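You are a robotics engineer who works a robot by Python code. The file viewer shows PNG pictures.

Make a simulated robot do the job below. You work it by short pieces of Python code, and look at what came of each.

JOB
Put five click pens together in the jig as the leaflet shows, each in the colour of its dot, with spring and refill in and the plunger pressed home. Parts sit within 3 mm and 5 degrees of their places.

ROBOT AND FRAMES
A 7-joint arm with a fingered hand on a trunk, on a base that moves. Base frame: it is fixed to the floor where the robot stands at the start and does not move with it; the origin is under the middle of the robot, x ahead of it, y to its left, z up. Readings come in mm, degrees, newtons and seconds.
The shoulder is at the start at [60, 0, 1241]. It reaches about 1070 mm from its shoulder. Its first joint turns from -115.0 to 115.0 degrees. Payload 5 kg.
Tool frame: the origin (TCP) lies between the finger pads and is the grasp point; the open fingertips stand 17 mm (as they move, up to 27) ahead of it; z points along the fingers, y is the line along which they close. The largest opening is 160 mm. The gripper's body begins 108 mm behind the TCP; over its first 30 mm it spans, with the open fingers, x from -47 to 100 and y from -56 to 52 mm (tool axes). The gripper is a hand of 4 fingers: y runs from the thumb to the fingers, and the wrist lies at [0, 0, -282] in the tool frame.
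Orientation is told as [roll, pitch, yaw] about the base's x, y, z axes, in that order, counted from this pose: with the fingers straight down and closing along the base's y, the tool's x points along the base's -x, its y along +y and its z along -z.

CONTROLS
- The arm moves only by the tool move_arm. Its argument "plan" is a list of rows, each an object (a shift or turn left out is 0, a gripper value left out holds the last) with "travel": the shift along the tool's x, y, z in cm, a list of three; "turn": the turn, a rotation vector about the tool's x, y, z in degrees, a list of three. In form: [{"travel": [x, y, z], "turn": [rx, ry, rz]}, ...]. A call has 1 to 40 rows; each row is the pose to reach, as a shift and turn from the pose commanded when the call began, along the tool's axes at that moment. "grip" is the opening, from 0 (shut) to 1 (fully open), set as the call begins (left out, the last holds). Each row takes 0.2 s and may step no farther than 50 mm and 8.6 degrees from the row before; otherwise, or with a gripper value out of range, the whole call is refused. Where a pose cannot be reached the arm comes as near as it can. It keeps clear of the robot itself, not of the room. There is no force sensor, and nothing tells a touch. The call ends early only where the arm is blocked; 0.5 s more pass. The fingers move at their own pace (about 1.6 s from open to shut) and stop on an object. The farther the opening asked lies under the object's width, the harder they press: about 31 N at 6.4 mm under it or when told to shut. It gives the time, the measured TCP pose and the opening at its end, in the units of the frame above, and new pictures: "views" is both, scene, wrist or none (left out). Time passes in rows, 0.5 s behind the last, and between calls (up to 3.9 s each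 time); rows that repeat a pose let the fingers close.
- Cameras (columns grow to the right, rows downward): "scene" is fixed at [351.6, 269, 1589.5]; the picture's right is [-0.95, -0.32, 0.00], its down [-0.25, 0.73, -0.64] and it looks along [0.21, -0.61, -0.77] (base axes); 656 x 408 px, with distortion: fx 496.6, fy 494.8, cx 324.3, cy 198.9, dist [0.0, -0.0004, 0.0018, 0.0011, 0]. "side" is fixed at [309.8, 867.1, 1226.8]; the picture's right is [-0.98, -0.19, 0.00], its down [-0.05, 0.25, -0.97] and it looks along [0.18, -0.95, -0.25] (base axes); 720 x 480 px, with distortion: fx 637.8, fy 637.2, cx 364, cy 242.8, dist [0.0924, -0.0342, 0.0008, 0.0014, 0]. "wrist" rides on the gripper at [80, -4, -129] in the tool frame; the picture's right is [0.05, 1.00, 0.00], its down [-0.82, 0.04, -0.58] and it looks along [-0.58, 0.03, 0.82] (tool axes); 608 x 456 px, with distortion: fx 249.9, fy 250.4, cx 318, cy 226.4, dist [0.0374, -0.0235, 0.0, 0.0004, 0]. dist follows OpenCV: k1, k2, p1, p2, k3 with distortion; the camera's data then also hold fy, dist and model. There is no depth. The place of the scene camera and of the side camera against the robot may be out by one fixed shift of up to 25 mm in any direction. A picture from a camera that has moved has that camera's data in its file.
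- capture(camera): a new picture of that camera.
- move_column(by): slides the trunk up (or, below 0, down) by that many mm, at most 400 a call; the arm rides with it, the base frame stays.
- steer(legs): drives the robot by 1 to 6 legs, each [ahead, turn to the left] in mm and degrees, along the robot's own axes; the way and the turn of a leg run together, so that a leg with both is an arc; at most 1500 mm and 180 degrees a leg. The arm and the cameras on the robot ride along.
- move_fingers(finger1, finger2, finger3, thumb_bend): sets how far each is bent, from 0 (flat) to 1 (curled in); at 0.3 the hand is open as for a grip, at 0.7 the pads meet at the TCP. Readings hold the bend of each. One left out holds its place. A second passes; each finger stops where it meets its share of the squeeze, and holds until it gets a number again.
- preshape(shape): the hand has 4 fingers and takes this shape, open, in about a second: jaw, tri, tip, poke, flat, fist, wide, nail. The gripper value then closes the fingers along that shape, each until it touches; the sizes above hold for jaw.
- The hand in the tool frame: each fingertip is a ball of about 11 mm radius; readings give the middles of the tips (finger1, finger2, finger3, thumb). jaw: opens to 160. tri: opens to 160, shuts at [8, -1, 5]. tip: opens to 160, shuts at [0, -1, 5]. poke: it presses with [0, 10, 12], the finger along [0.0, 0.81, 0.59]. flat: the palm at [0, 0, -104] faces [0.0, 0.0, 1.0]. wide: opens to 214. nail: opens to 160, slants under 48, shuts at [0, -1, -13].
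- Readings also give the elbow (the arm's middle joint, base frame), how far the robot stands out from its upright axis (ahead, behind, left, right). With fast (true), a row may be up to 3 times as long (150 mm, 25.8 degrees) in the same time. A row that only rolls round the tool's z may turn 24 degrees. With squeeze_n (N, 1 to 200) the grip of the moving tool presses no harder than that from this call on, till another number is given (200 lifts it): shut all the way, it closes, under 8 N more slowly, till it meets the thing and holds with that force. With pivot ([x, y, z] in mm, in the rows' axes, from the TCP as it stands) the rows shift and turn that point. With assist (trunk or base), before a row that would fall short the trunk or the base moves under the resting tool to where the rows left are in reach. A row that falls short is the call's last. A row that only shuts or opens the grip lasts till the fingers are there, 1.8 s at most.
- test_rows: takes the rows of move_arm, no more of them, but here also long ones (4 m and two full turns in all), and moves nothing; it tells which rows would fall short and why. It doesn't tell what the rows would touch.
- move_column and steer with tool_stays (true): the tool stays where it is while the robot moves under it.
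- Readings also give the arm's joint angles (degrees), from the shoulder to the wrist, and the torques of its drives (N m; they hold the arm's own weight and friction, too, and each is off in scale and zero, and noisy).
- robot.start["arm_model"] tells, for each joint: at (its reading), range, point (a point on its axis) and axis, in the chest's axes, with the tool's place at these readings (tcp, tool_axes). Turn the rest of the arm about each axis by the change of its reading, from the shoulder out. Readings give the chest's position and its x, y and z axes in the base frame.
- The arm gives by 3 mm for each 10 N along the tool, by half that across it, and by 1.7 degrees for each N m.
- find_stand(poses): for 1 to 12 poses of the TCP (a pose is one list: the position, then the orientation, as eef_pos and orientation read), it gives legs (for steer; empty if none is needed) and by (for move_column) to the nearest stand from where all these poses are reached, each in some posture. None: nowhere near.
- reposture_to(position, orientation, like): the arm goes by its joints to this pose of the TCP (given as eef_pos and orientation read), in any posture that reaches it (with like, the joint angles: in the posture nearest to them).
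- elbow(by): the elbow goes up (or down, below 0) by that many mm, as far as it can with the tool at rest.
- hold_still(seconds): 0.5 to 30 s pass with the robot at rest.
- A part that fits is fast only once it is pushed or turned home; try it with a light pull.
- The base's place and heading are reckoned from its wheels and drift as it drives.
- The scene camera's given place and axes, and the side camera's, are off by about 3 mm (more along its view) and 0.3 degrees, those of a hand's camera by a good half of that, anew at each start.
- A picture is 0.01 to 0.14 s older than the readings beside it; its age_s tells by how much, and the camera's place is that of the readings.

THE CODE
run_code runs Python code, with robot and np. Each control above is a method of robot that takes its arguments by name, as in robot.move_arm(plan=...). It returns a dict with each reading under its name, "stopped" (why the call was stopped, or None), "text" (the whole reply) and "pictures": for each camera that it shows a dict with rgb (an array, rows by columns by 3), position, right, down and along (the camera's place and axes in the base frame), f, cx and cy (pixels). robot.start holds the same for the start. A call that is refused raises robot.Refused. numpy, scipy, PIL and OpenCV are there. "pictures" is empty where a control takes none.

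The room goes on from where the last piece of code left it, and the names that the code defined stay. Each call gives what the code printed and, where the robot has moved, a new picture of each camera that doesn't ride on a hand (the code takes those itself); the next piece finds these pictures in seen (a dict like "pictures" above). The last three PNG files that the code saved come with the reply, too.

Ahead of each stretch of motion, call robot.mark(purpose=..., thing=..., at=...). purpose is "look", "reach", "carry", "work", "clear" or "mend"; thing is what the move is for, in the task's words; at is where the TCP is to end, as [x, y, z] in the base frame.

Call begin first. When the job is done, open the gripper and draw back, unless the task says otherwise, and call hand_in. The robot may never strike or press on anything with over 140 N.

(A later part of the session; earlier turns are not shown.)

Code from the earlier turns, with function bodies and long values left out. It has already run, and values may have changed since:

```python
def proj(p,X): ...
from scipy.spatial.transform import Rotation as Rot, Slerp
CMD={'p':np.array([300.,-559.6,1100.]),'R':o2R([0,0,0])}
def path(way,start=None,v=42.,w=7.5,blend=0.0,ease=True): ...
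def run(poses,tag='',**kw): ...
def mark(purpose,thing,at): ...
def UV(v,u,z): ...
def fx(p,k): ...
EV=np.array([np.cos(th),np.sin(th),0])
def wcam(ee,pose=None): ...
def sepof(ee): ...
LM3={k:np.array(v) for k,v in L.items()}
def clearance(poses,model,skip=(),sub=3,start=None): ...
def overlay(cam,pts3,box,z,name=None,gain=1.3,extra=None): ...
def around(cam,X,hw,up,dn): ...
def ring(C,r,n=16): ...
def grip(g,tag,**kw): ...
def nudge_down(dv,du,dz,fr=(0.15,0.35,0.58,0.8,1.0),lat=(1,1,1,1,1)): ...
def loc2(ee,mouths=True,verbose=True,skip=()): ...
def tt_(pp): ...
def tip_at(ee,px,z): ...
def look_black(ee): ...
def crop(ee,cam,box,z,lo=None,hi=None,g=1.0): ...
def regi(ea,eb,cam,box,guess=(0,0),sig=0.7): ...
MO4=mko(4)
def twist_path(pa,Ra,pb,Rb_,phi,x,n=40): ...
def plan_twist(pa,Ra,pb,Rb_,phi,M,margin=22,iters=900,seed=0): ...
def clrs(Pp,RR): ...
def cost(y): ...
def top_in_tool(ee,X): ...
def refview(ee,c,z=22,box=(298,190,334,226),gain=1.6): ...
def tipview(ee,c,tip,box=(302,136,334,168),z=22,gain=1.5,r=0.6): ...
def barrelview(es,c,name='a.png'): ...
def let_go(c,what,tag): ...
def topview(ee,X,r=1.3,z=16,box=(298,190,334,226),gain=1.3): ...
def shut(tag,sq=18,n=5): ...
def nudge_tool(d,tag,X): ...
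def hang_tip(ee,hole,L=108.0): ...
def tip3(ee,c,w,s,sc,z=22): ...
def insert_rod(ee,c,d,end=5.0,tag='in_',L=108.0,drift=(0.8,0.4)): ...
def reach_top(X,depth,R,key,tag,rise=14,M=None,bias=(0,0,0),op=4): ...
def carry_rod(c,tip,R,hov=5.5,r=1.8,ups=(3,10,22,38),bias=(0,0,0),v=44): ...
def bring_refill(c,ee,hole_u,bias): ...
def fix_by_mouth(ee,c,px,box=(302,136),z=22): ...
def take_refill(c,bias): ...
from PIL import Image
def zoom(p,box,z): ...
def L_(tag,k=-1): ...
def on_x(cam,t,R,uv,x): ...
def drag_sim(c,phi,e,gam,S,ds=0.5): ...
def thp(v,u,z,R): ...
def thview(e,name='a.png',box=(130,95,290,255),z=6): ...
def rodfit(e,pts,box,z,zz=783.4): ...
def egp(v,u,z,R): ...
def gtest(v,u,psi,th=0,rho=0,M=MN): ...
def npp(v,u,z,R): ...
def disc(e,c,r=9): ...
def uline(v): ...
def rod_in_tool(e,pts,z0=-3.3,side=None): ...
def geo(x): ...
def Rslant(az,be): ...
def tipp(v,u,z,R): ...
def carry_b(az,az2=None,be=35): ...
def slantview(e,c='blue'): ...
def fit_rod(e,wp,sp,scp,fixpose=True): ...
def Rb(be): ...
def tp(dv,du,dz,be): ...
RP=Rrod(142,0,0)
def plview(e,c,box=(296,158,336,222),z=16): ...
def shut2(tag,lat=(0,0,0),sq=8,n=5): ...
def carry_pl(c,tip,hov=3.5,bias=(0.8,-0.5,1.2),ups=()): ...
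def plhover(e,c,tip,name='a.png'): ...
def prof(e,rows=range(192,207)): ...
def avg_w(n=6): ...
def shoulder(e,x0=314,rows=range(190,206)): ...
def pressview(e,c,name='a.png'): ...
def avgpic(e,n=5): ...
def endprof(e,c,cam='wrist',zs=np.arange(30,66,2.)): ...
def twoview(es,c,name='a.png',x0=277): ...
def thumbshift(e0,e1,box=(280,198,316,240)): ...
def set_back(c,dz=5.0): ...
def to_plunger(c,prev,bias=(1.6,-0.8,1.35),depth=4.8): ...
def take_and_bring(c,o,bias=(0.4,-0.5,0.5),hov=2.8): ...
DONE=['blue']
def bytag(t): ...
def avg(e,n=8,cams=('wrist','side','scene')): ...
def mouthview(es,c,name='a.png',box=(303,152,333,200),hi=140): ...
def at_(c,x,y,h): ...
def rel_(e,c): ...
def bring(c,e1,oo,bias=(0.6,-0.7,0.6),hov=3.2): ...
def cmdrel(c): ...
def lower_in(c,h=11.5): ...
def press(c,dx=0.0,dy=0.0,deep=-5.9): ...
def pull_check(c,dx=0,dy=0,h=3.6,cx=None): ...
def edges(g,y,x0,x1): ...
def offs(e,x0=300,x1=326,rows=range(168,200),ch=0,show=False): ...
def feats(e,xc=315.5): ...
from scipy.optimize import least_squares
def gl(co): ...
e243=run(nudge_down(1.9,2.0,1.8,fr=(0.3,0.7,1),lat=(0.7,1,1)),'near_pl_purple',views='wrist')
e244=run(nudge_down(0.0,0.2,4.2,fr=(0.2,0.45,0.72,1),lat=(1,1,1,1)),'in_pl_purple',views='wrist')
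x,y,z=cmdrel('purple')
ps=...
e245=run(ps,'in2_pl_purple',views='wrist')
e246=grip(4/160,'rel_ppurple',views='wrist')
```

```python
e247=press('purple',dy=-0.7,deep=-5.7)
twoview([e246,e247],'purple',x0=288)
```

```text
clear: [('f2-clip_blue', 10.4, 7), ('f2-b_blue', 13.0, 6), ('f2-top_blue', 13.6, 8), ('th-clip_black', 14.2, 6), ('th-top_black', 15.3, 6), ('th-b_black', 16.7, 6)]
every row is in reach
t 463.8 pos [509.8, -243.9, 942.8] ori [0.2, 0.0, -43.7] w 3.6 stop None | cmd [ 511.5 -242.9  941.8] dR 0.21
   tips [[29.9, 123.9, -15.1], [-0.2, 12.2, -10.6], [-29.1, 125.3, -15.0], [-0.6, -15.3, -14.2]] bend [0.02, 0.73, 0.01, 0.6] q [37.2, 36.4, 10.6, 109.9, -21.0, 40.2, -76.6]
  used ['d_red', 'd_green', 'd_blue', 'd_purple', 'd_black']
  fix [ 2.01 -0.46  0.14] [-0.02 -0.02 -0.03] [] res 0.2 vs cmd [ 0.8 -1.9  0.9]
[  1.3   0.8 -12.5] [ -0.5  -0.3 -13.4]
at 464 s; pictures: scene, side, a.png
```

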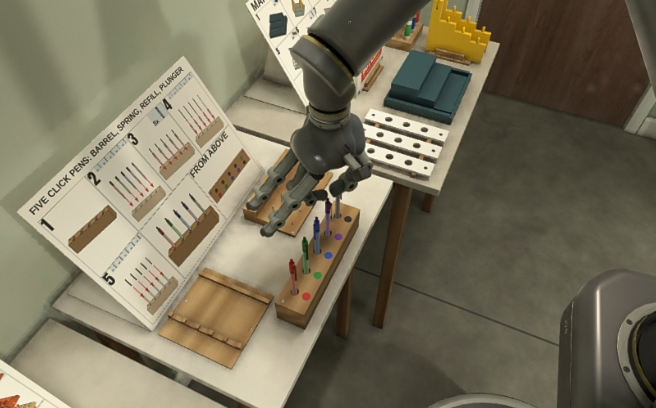

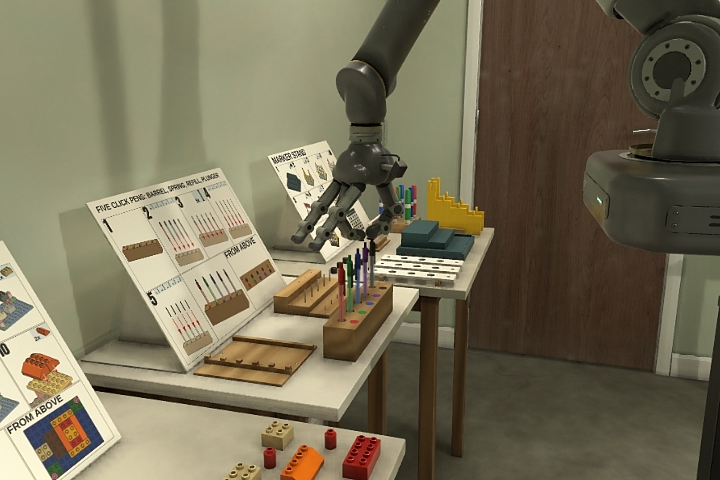

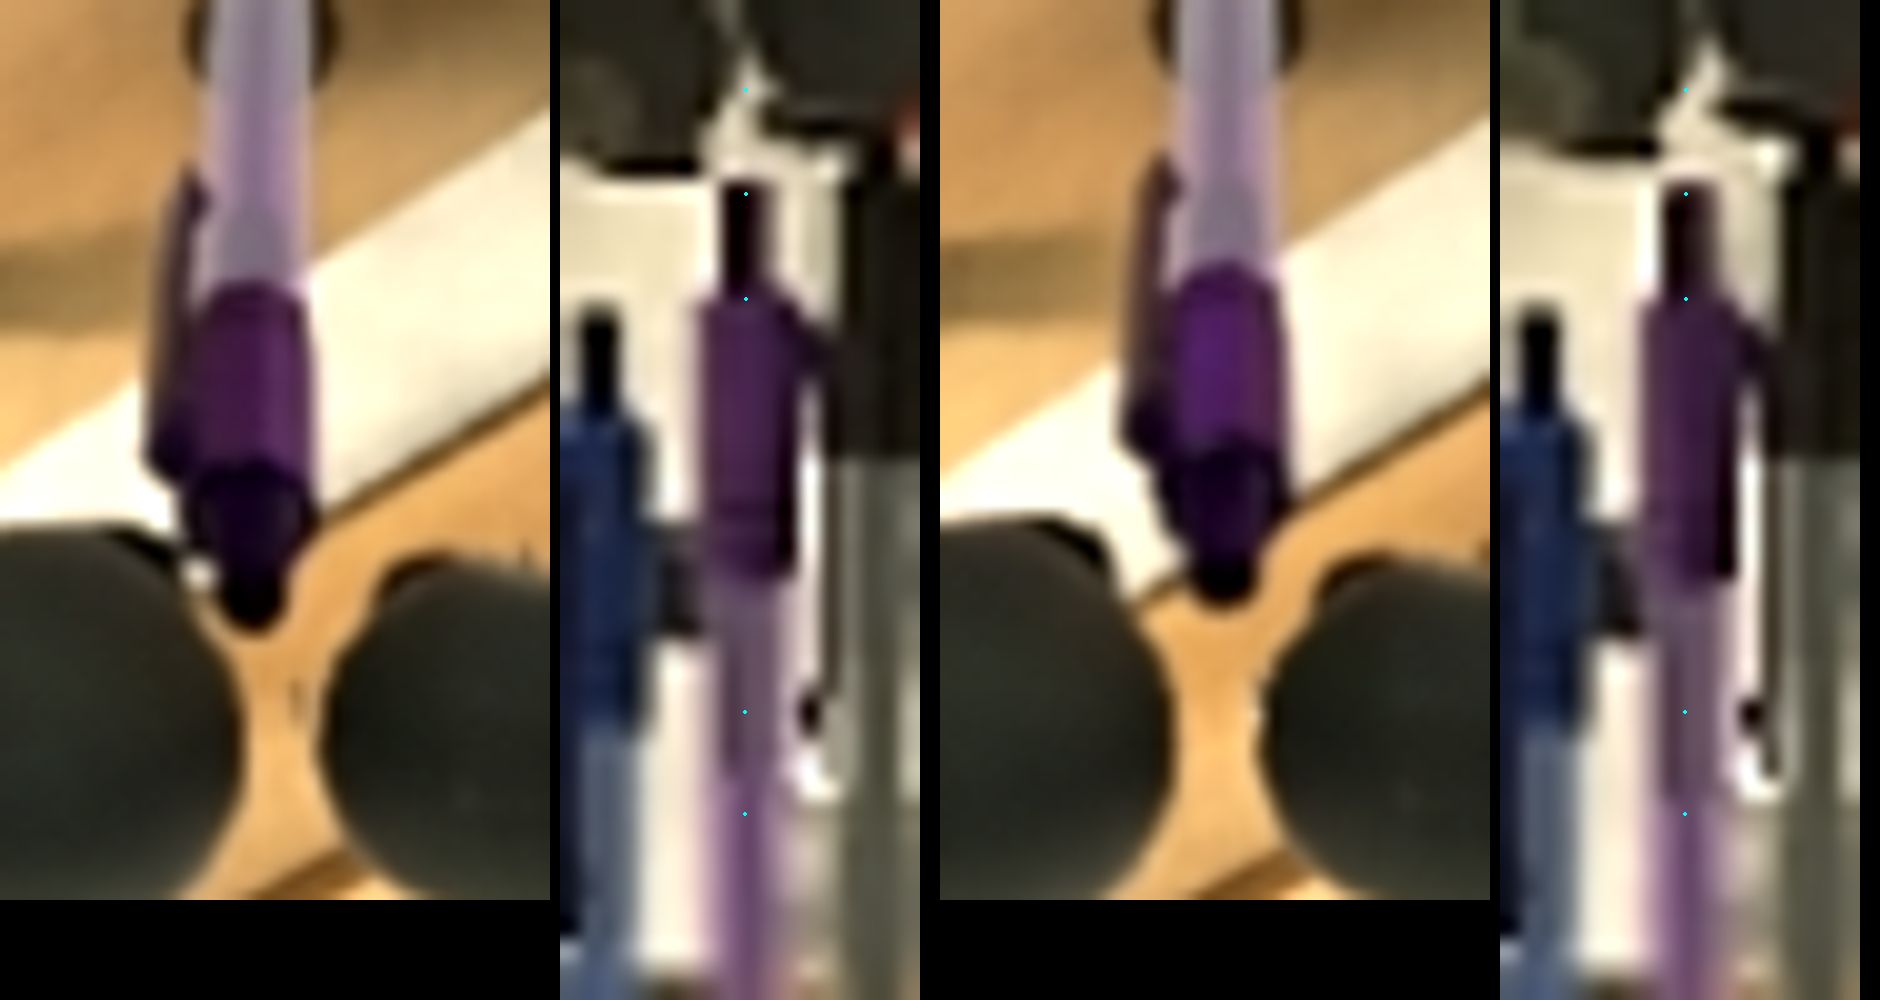

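```python
e248,e249=pull_check('purple',0.5,0.0,h=4.0)
```

```text
t 465.5 pos [511.4, -242.3, 932.9] ori [0.2, 0.0, -43.7] w 3.6 stop None | cmd [ 511.1 -242.5  933.3] dR 0.21
   tips [[29.9, 123.9, -15.1], [-0.2, 12.2, -10.6], [-29.1, 125.3, -15.0], [-0.6, -15.3, -14.2]] bend [0.02, 0.73, 0.01, 0.6] q [36.9, 37.4, 10.3, 109.9, -21.0, 39.1, -75.9]
t 467.2 pos [511.1, -243.7, 939.3] ori [0.2, 0.0, -43.7] w 0.0 stop None | cmd [ 511.1 -242.5  938.5] dR 0.21
   tips [[29.9, 99.1, 3.4], [0.1, 9.6, -11.1], [-29.6, 100.8, 2.2], [0.2, -12.0, -13.6]] bend [0.23, 0.75, 0.21, 0.85] q [37.0, 36.8, 10.4, 109.9, -21.1, 39.7, -76.2]
  used ['d_red', 'd_green', 'd_blue', 'd_purple', 'd_black']
  fix [ 0.57  0.17 -0.3 ] [ 0.   -0.02 -0.03] [] res 0.3 vs cmd [ 0.9 -1.6  0.5]
[ 0.1  0.  -9.7] 21.74442457274968
at 467 s; pictures: scene, side, a.png
```

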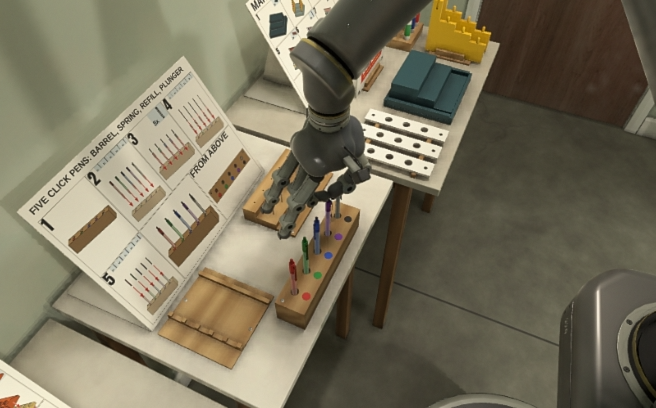

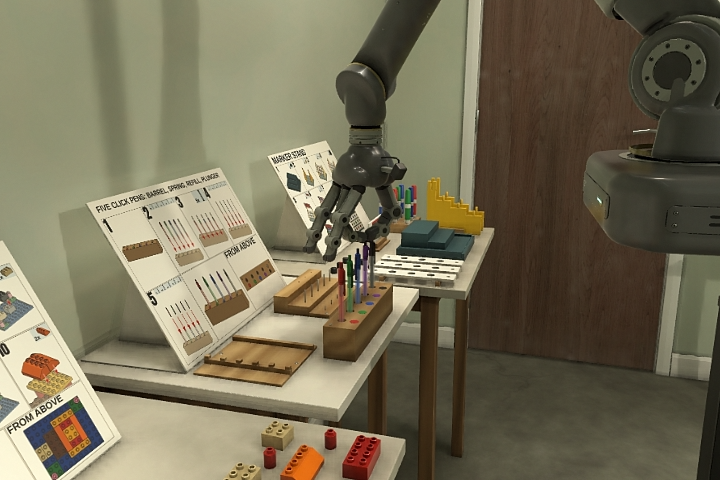

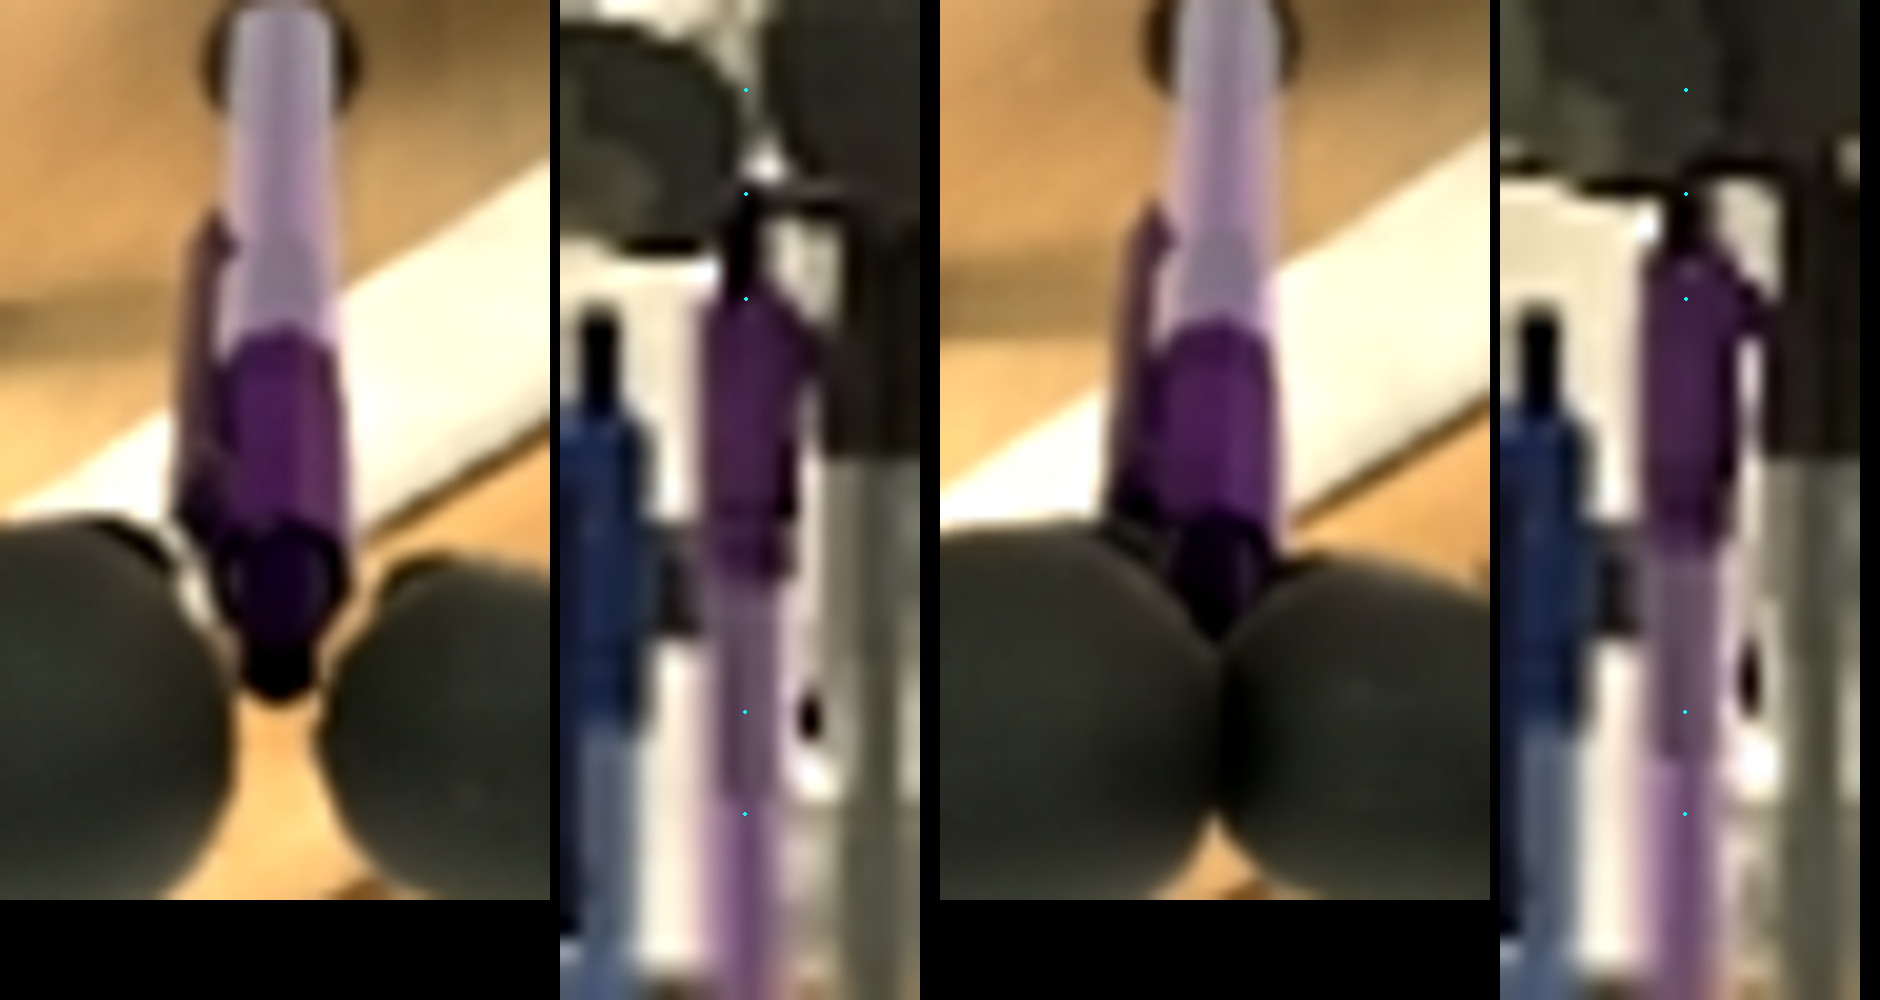

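```python
e250=set_back('purple',5.2);DONE.append('purple')
pa=CMD['p'].copy();pend=pa+np.array([0,0,150])-70*EV
ps1=[(pa,RP),(pa+[0,0,8],RP),(pa+[0,0,24],RP),(pa+[0,0,45],RP)]
ps2=path([(pa+[0,0,95]-15*EV,RP),(pend,RP)],start=ps1[-1],v=40)
print(tt_(ps1+ps2));cl_=clearance(ps2,MO4,start=ps1[-1])
mark('clear','click pens',pend)
e251=run(ps1,'up_done',views='wrist',grip=4/160)
e252=run(ps2,'clear_done',views='wrist',grip=0.6)
avg(e252,8);loc2(e252,mouths=False)
C=fx(e252['pictures']['side'],'D');overlay(C,None,(310,228,400,365),8,'a.png',gain=1.2,extra=np.array([UV(0,u,929+z) for u in(0,-46,-92,-138,-184) for z in(0,10)]))
Image.fromarray(np.clip(e252['pictures']['wrist']['rgb']*1.15,0,255).astype(np.uint8)).resize((1520,1140),Image.BICUBIC).save('b.png')
C=fx(e252['pictures']['scene'],'S');overlay(C,None,(150,140,400,375),5,'c.png',gain=1.2)
```

```text
t 468.1 pos [511.3, -243.8, 933.1] ori [0.2, 0.0, -43.7] w 0.0 stop None | cmd [ 511.1 -242.5  933.3] dR 0.21
   tips [[29.5, 94.8, 5.0], [0.1, 9.6, -11.1], [-30.5, 99.9, 2.5], [0.2, -12.0, -13.6]] bend [0.26, 0.75, 0.22, 0.85] q [36.9, 37.3, 10.3, 109.9, -21.0, 39.0, -75.8]
every row is in reach
  clear: [('f2-top_blue', 52.4, 0), ('th-top_black', 54.3, 0), ('f2-clip_purple', 55.3, 0), ('f2-b_purple', 55.6, 0), ('th-clip_purple', 56.1, 0), ('th-b_purple', 56.4, 0)]
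t 469.7 pos [510.8, -244.1, 980.1] ori [0.2, -0.2, -43.7] w 3.3 stop None | cmd [ 511.1 -242.5  978.3] dR 0.29
   tips [[30.0, 124.2, -15.0], [0.7, 11.9, -12.1], [-30.5, 124.7, -14.9], [-0.8, -14.3, -13.8]] bend [0.01, 0.74, 0.02, 0.85] q [37.9, 32.1, 11.5, 110.0, -21.1, 44.8, -78.6]
t 471.1 pos [441.1, -234.7, 1084.2] ori [0.3, -0.3, -43.7] w 95.5 stop None | cmd [ 441.5 -235.5 1083.3] dR 0.43
   tips [[30.5, 125.1, -15.2], [-0.4, 57.8, 5.5], [-30.5, 124.7, -14.9], [0.4, -59.9, 4.6]] bend [0.01, 0.46, 0.02, 0.46] q [43.9, 14.1, 13.2, 118.8, -18.6, 55.0, -89.3]
  used []
  fix [0. 0. 0.] [0. 0. 0.] [] res 0 vs cmd [-0.5  0.1  0.9]
at 471 s; pictures: scene, side, a.png, b.png, c.png
```

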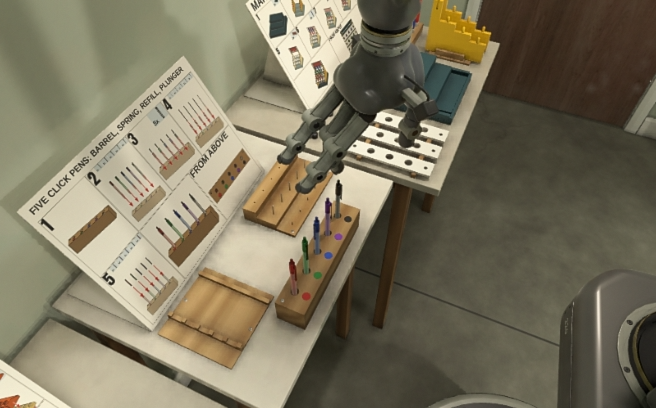

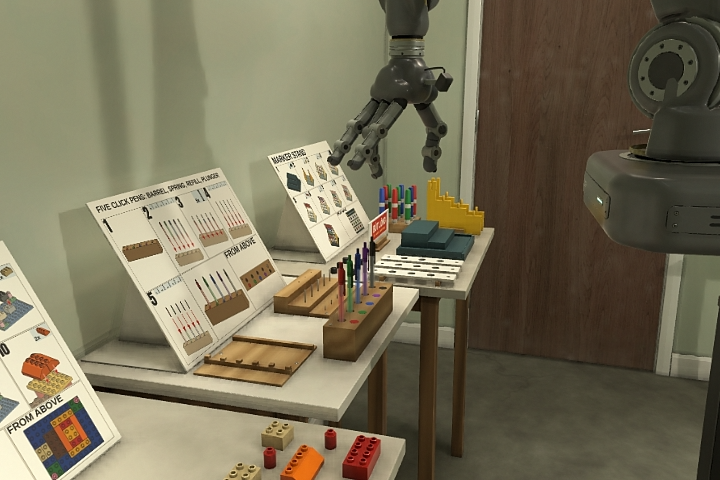

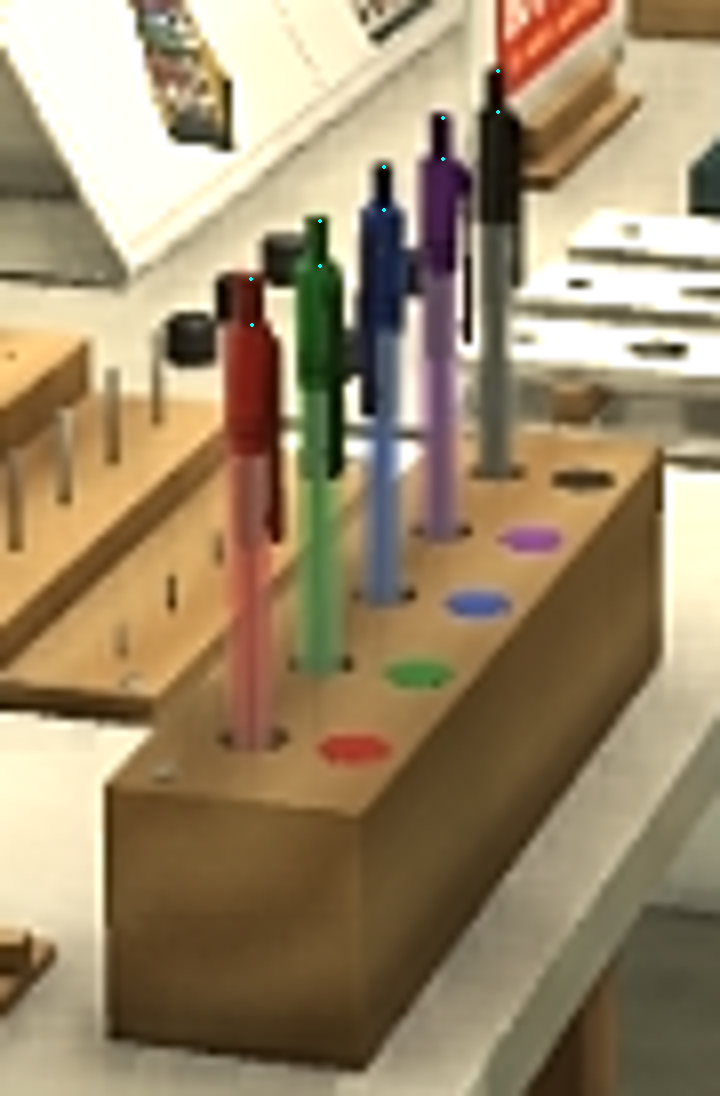

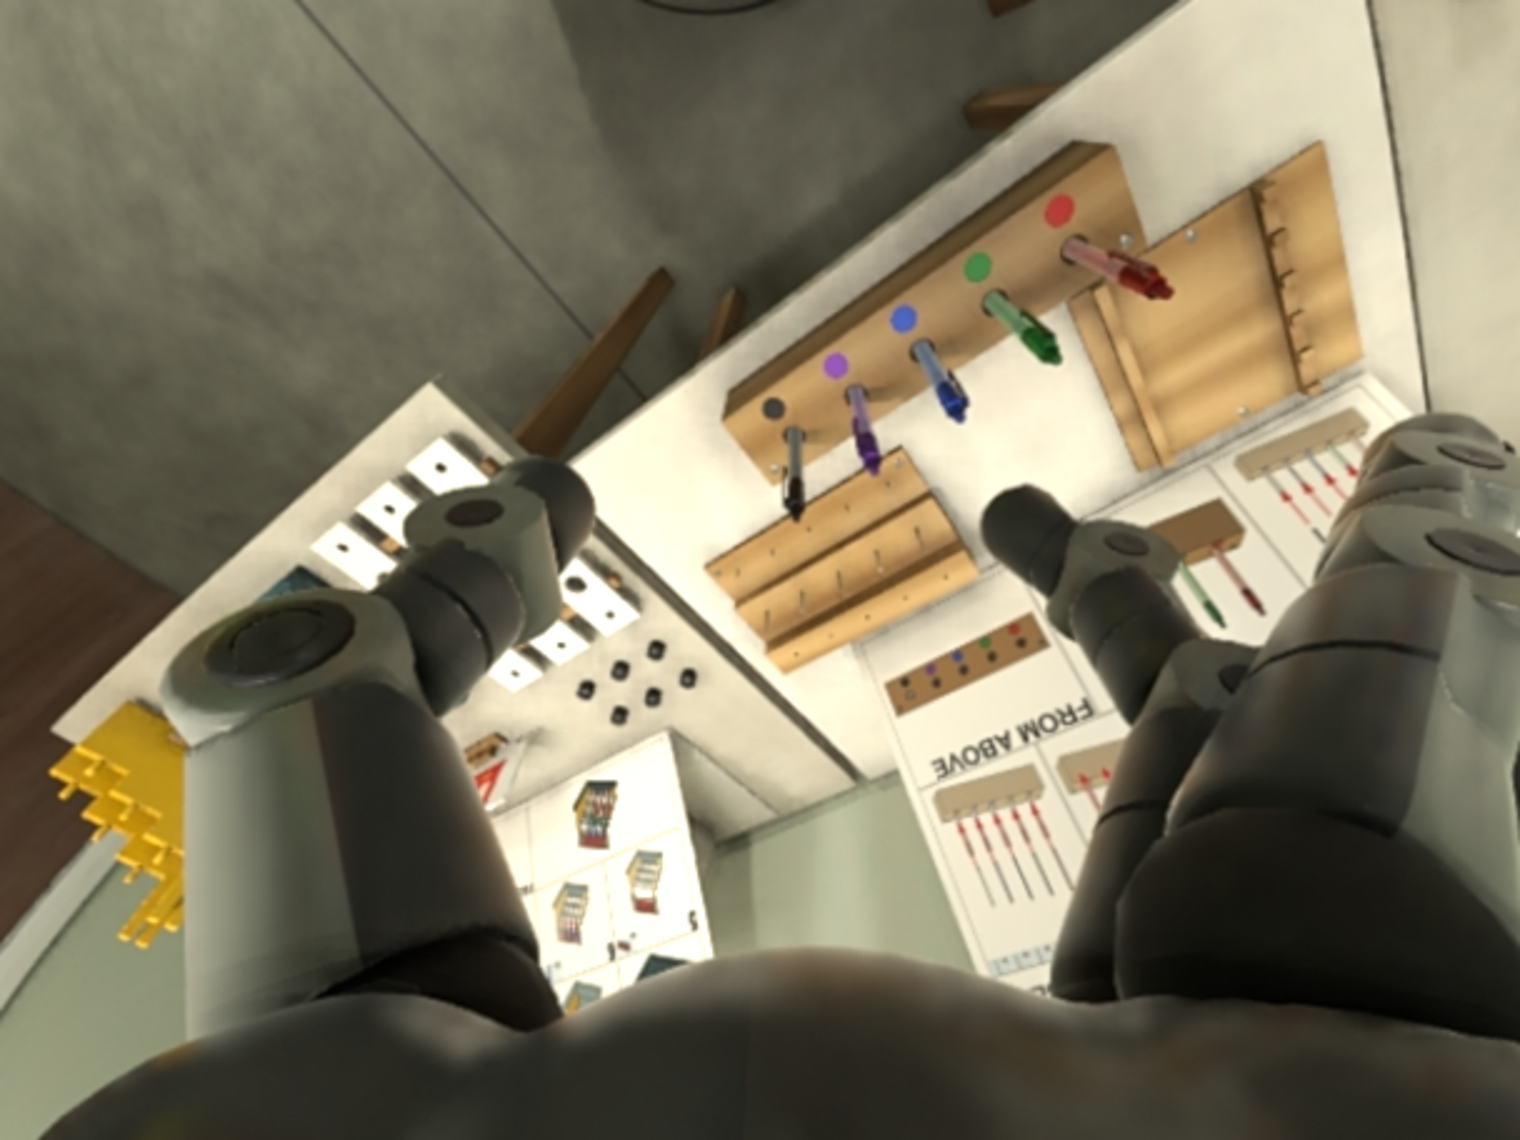

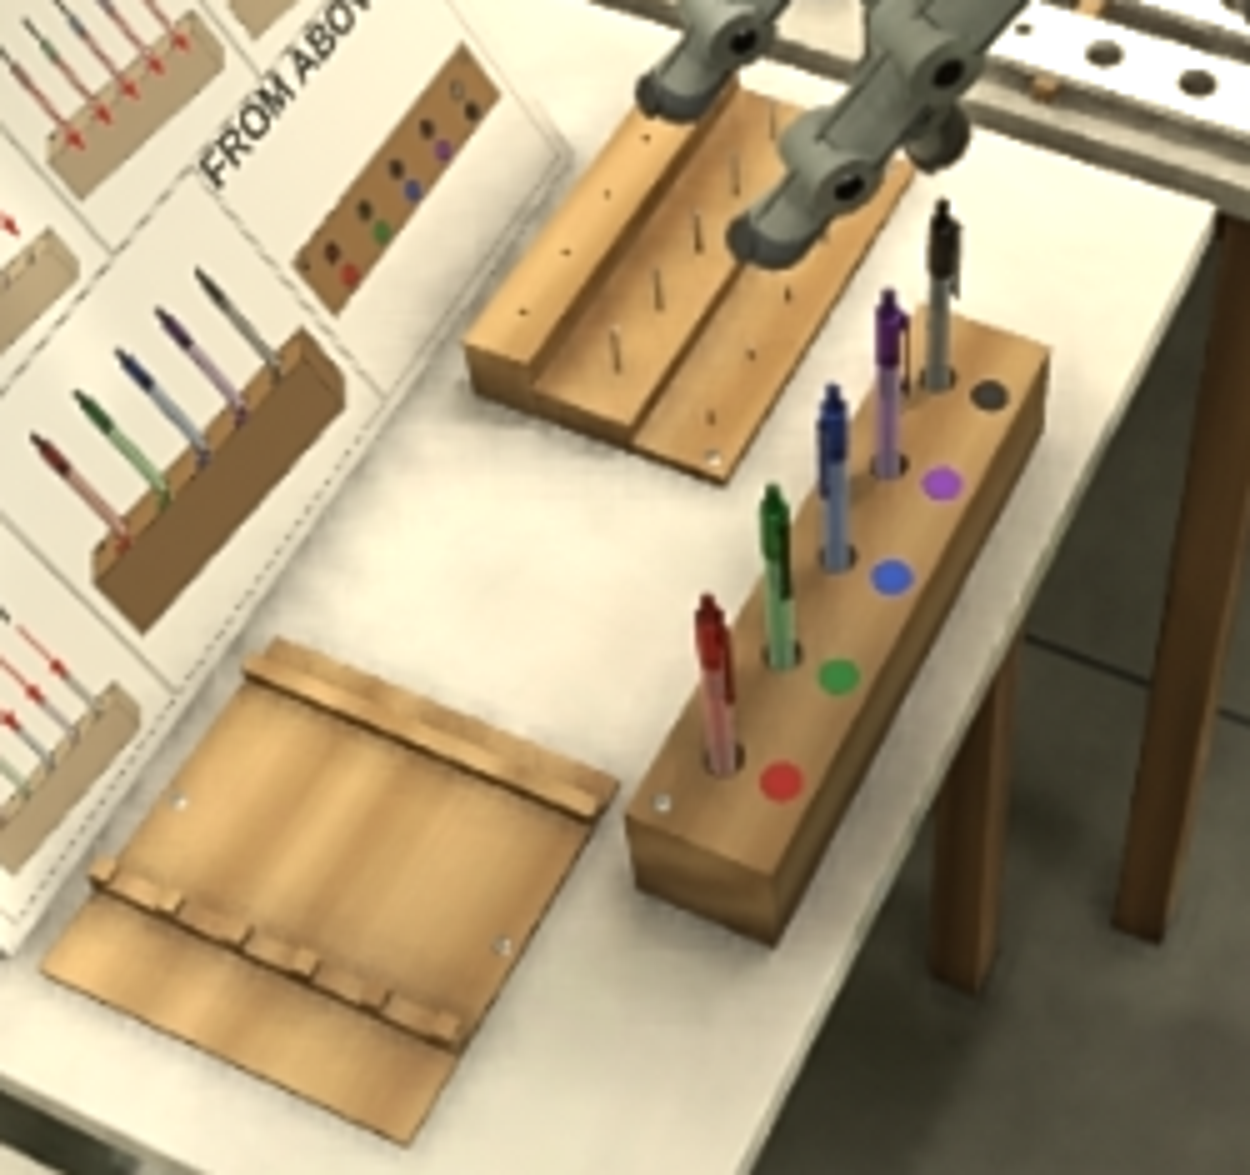

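```python
avg(e252,10)
Cs=fx(e252['pictures']['side'],'D');Cc=fx(e252['pictures']['scene'],'S');Cw=wcam(e252)
# wrist pose from the five dots
dots={'red':(1059,209),'green':(978,266),'blue':(903,319),'purple':(835,365),'black':(773,408)}
tw,Rw=e252['pose']
def fw(q):
    cm=wcam(e252,(tw+q[:3],Rot.from_rotvec(np.radians(q[3:])).as_matrix()@Rw));return np.r_[np.concatenate([proj(cm,LM3['d_'+k_]).ravel()-(np.array(v_)/2.5-.5) for k_,v_ in dots.items()])/0.3,q[:3]/1.2,q[3:]/0.15]
q_=least_squares(fw,np.zeros(6)).x;Cw=wcam(e252,(tw+q_[:3],Rot.from_rotvec(np.radians(q_[3:])).as_matrix()@Rw))
ims=[]
for c_,u_ in zip(('red','green','blue','purple','black'),(0,-46,-92,-138,-184)):
    X_=UV(0,u_,939.3);col=[overlay(k_,None,around(k_,X_,9,9,9),20,None,gain=1.3,extra=ring(X_,2.25,8)) for k_ in(Cw,Cs,Cc)];ims.append(col)
S_=Image.new('RGB',(5*365,3*365))
for i_,col in enumerate(ims):
    for j_,im in enumerate(col):S_.paste(im,(365*i_,365*j_))
S_.save('a.png')
S_=Image.new('RGB',(1440,890))
for j_,(cm,y_) in enumerate((('side',0),('scene',482))):
    S_.paste(Image.fromarray(np.asarray(robot.start['pictures'][cm]['rgb'],np.uint8)),(0,y_));S_.paste(Image.fromarray(np.clip(e252['pictures'][cm]['rgb'],0,255).astype(np.uint8)),(720,y_))
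S_.save('b.png')
```

```text
at 471 s; pictures: a.png, b.png
```

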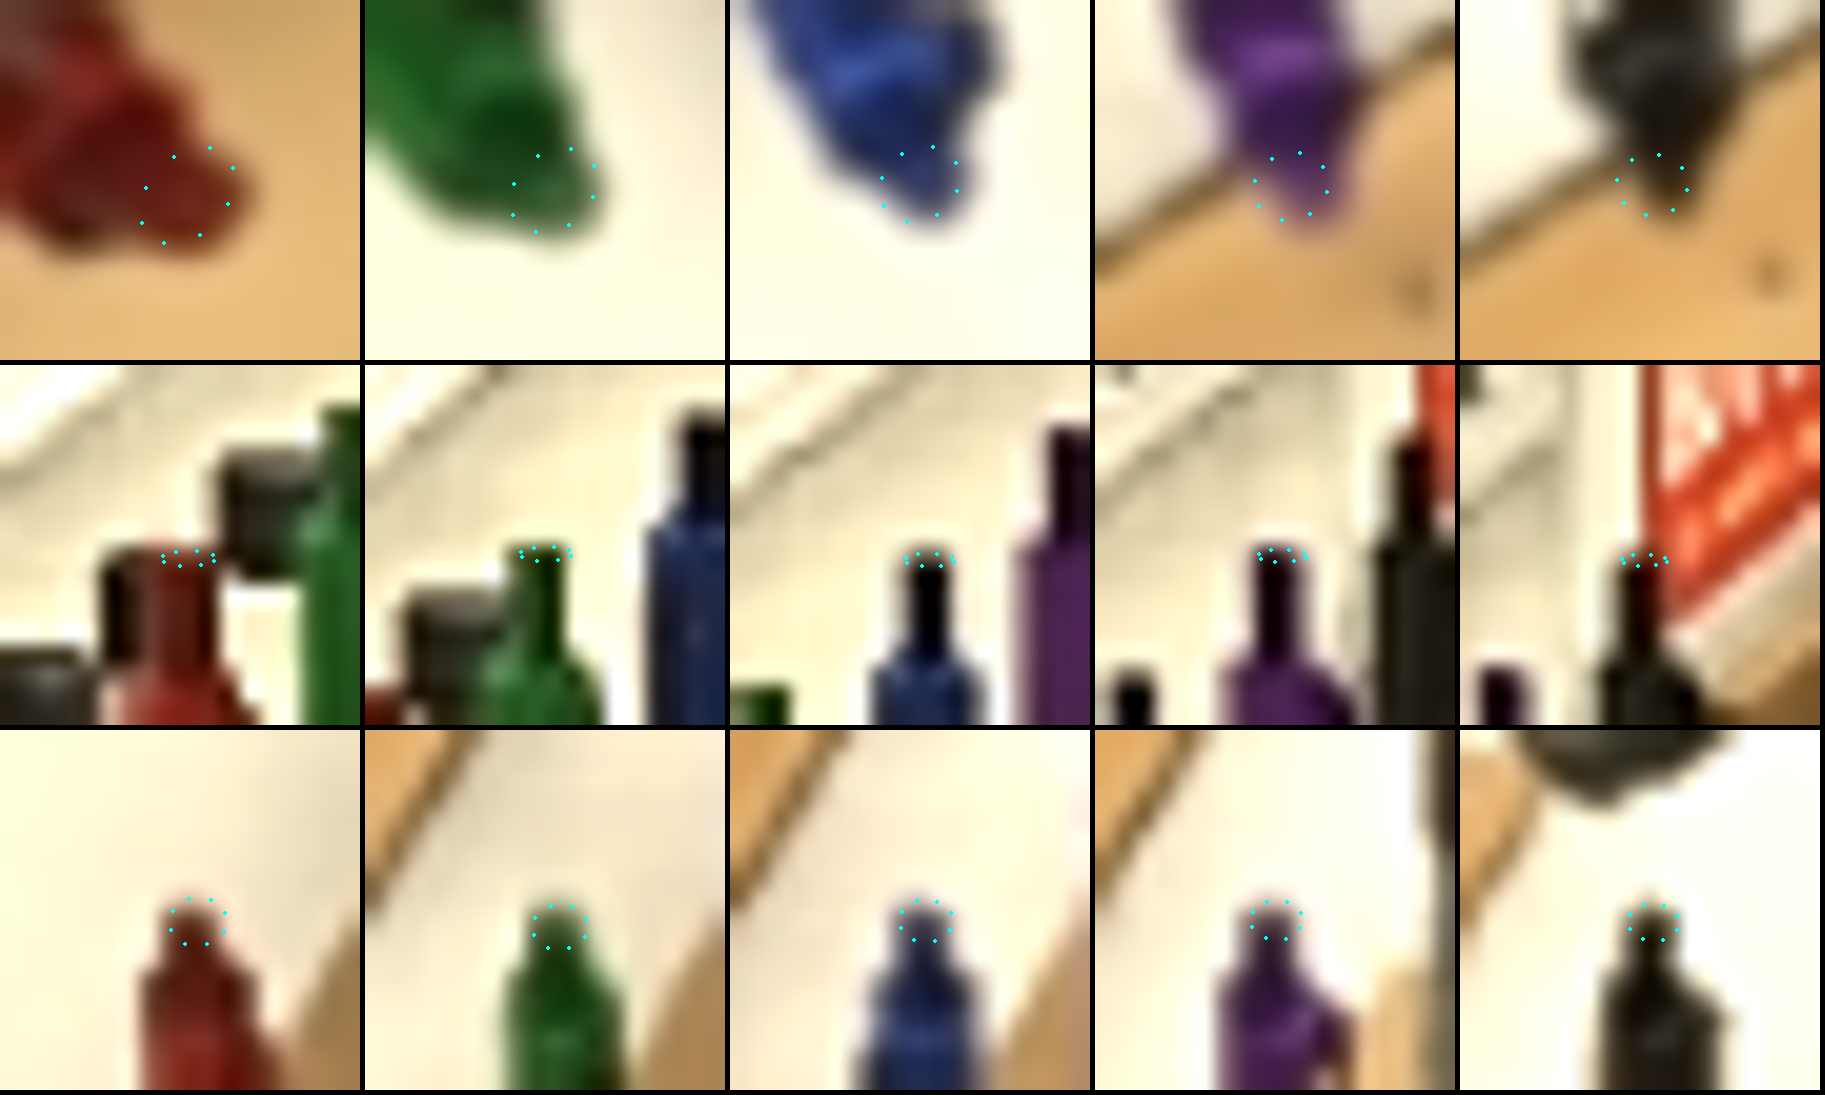

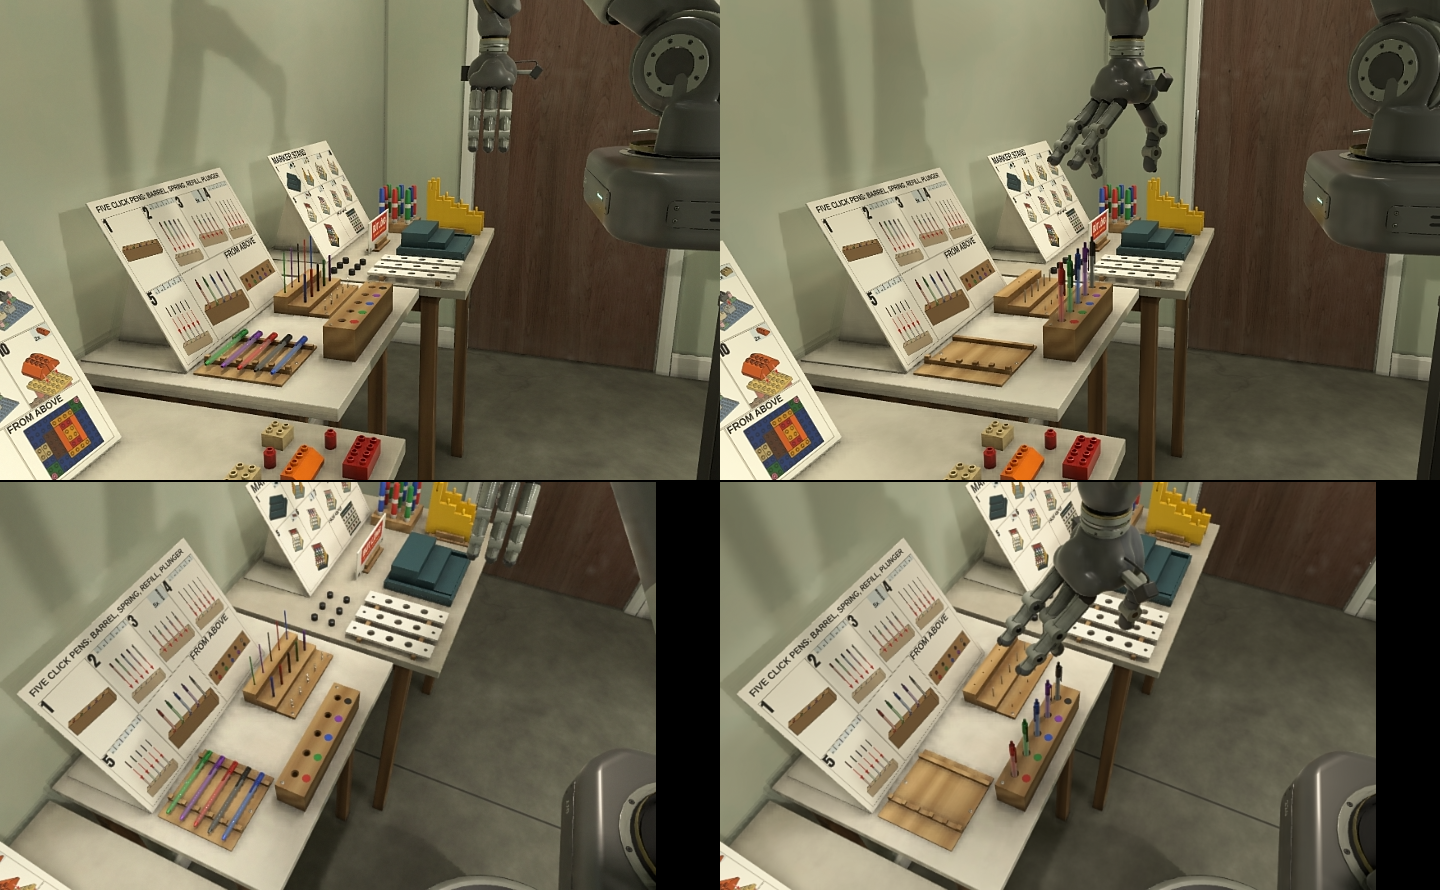

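Request:
hand_in()

```text
Handed in.
```

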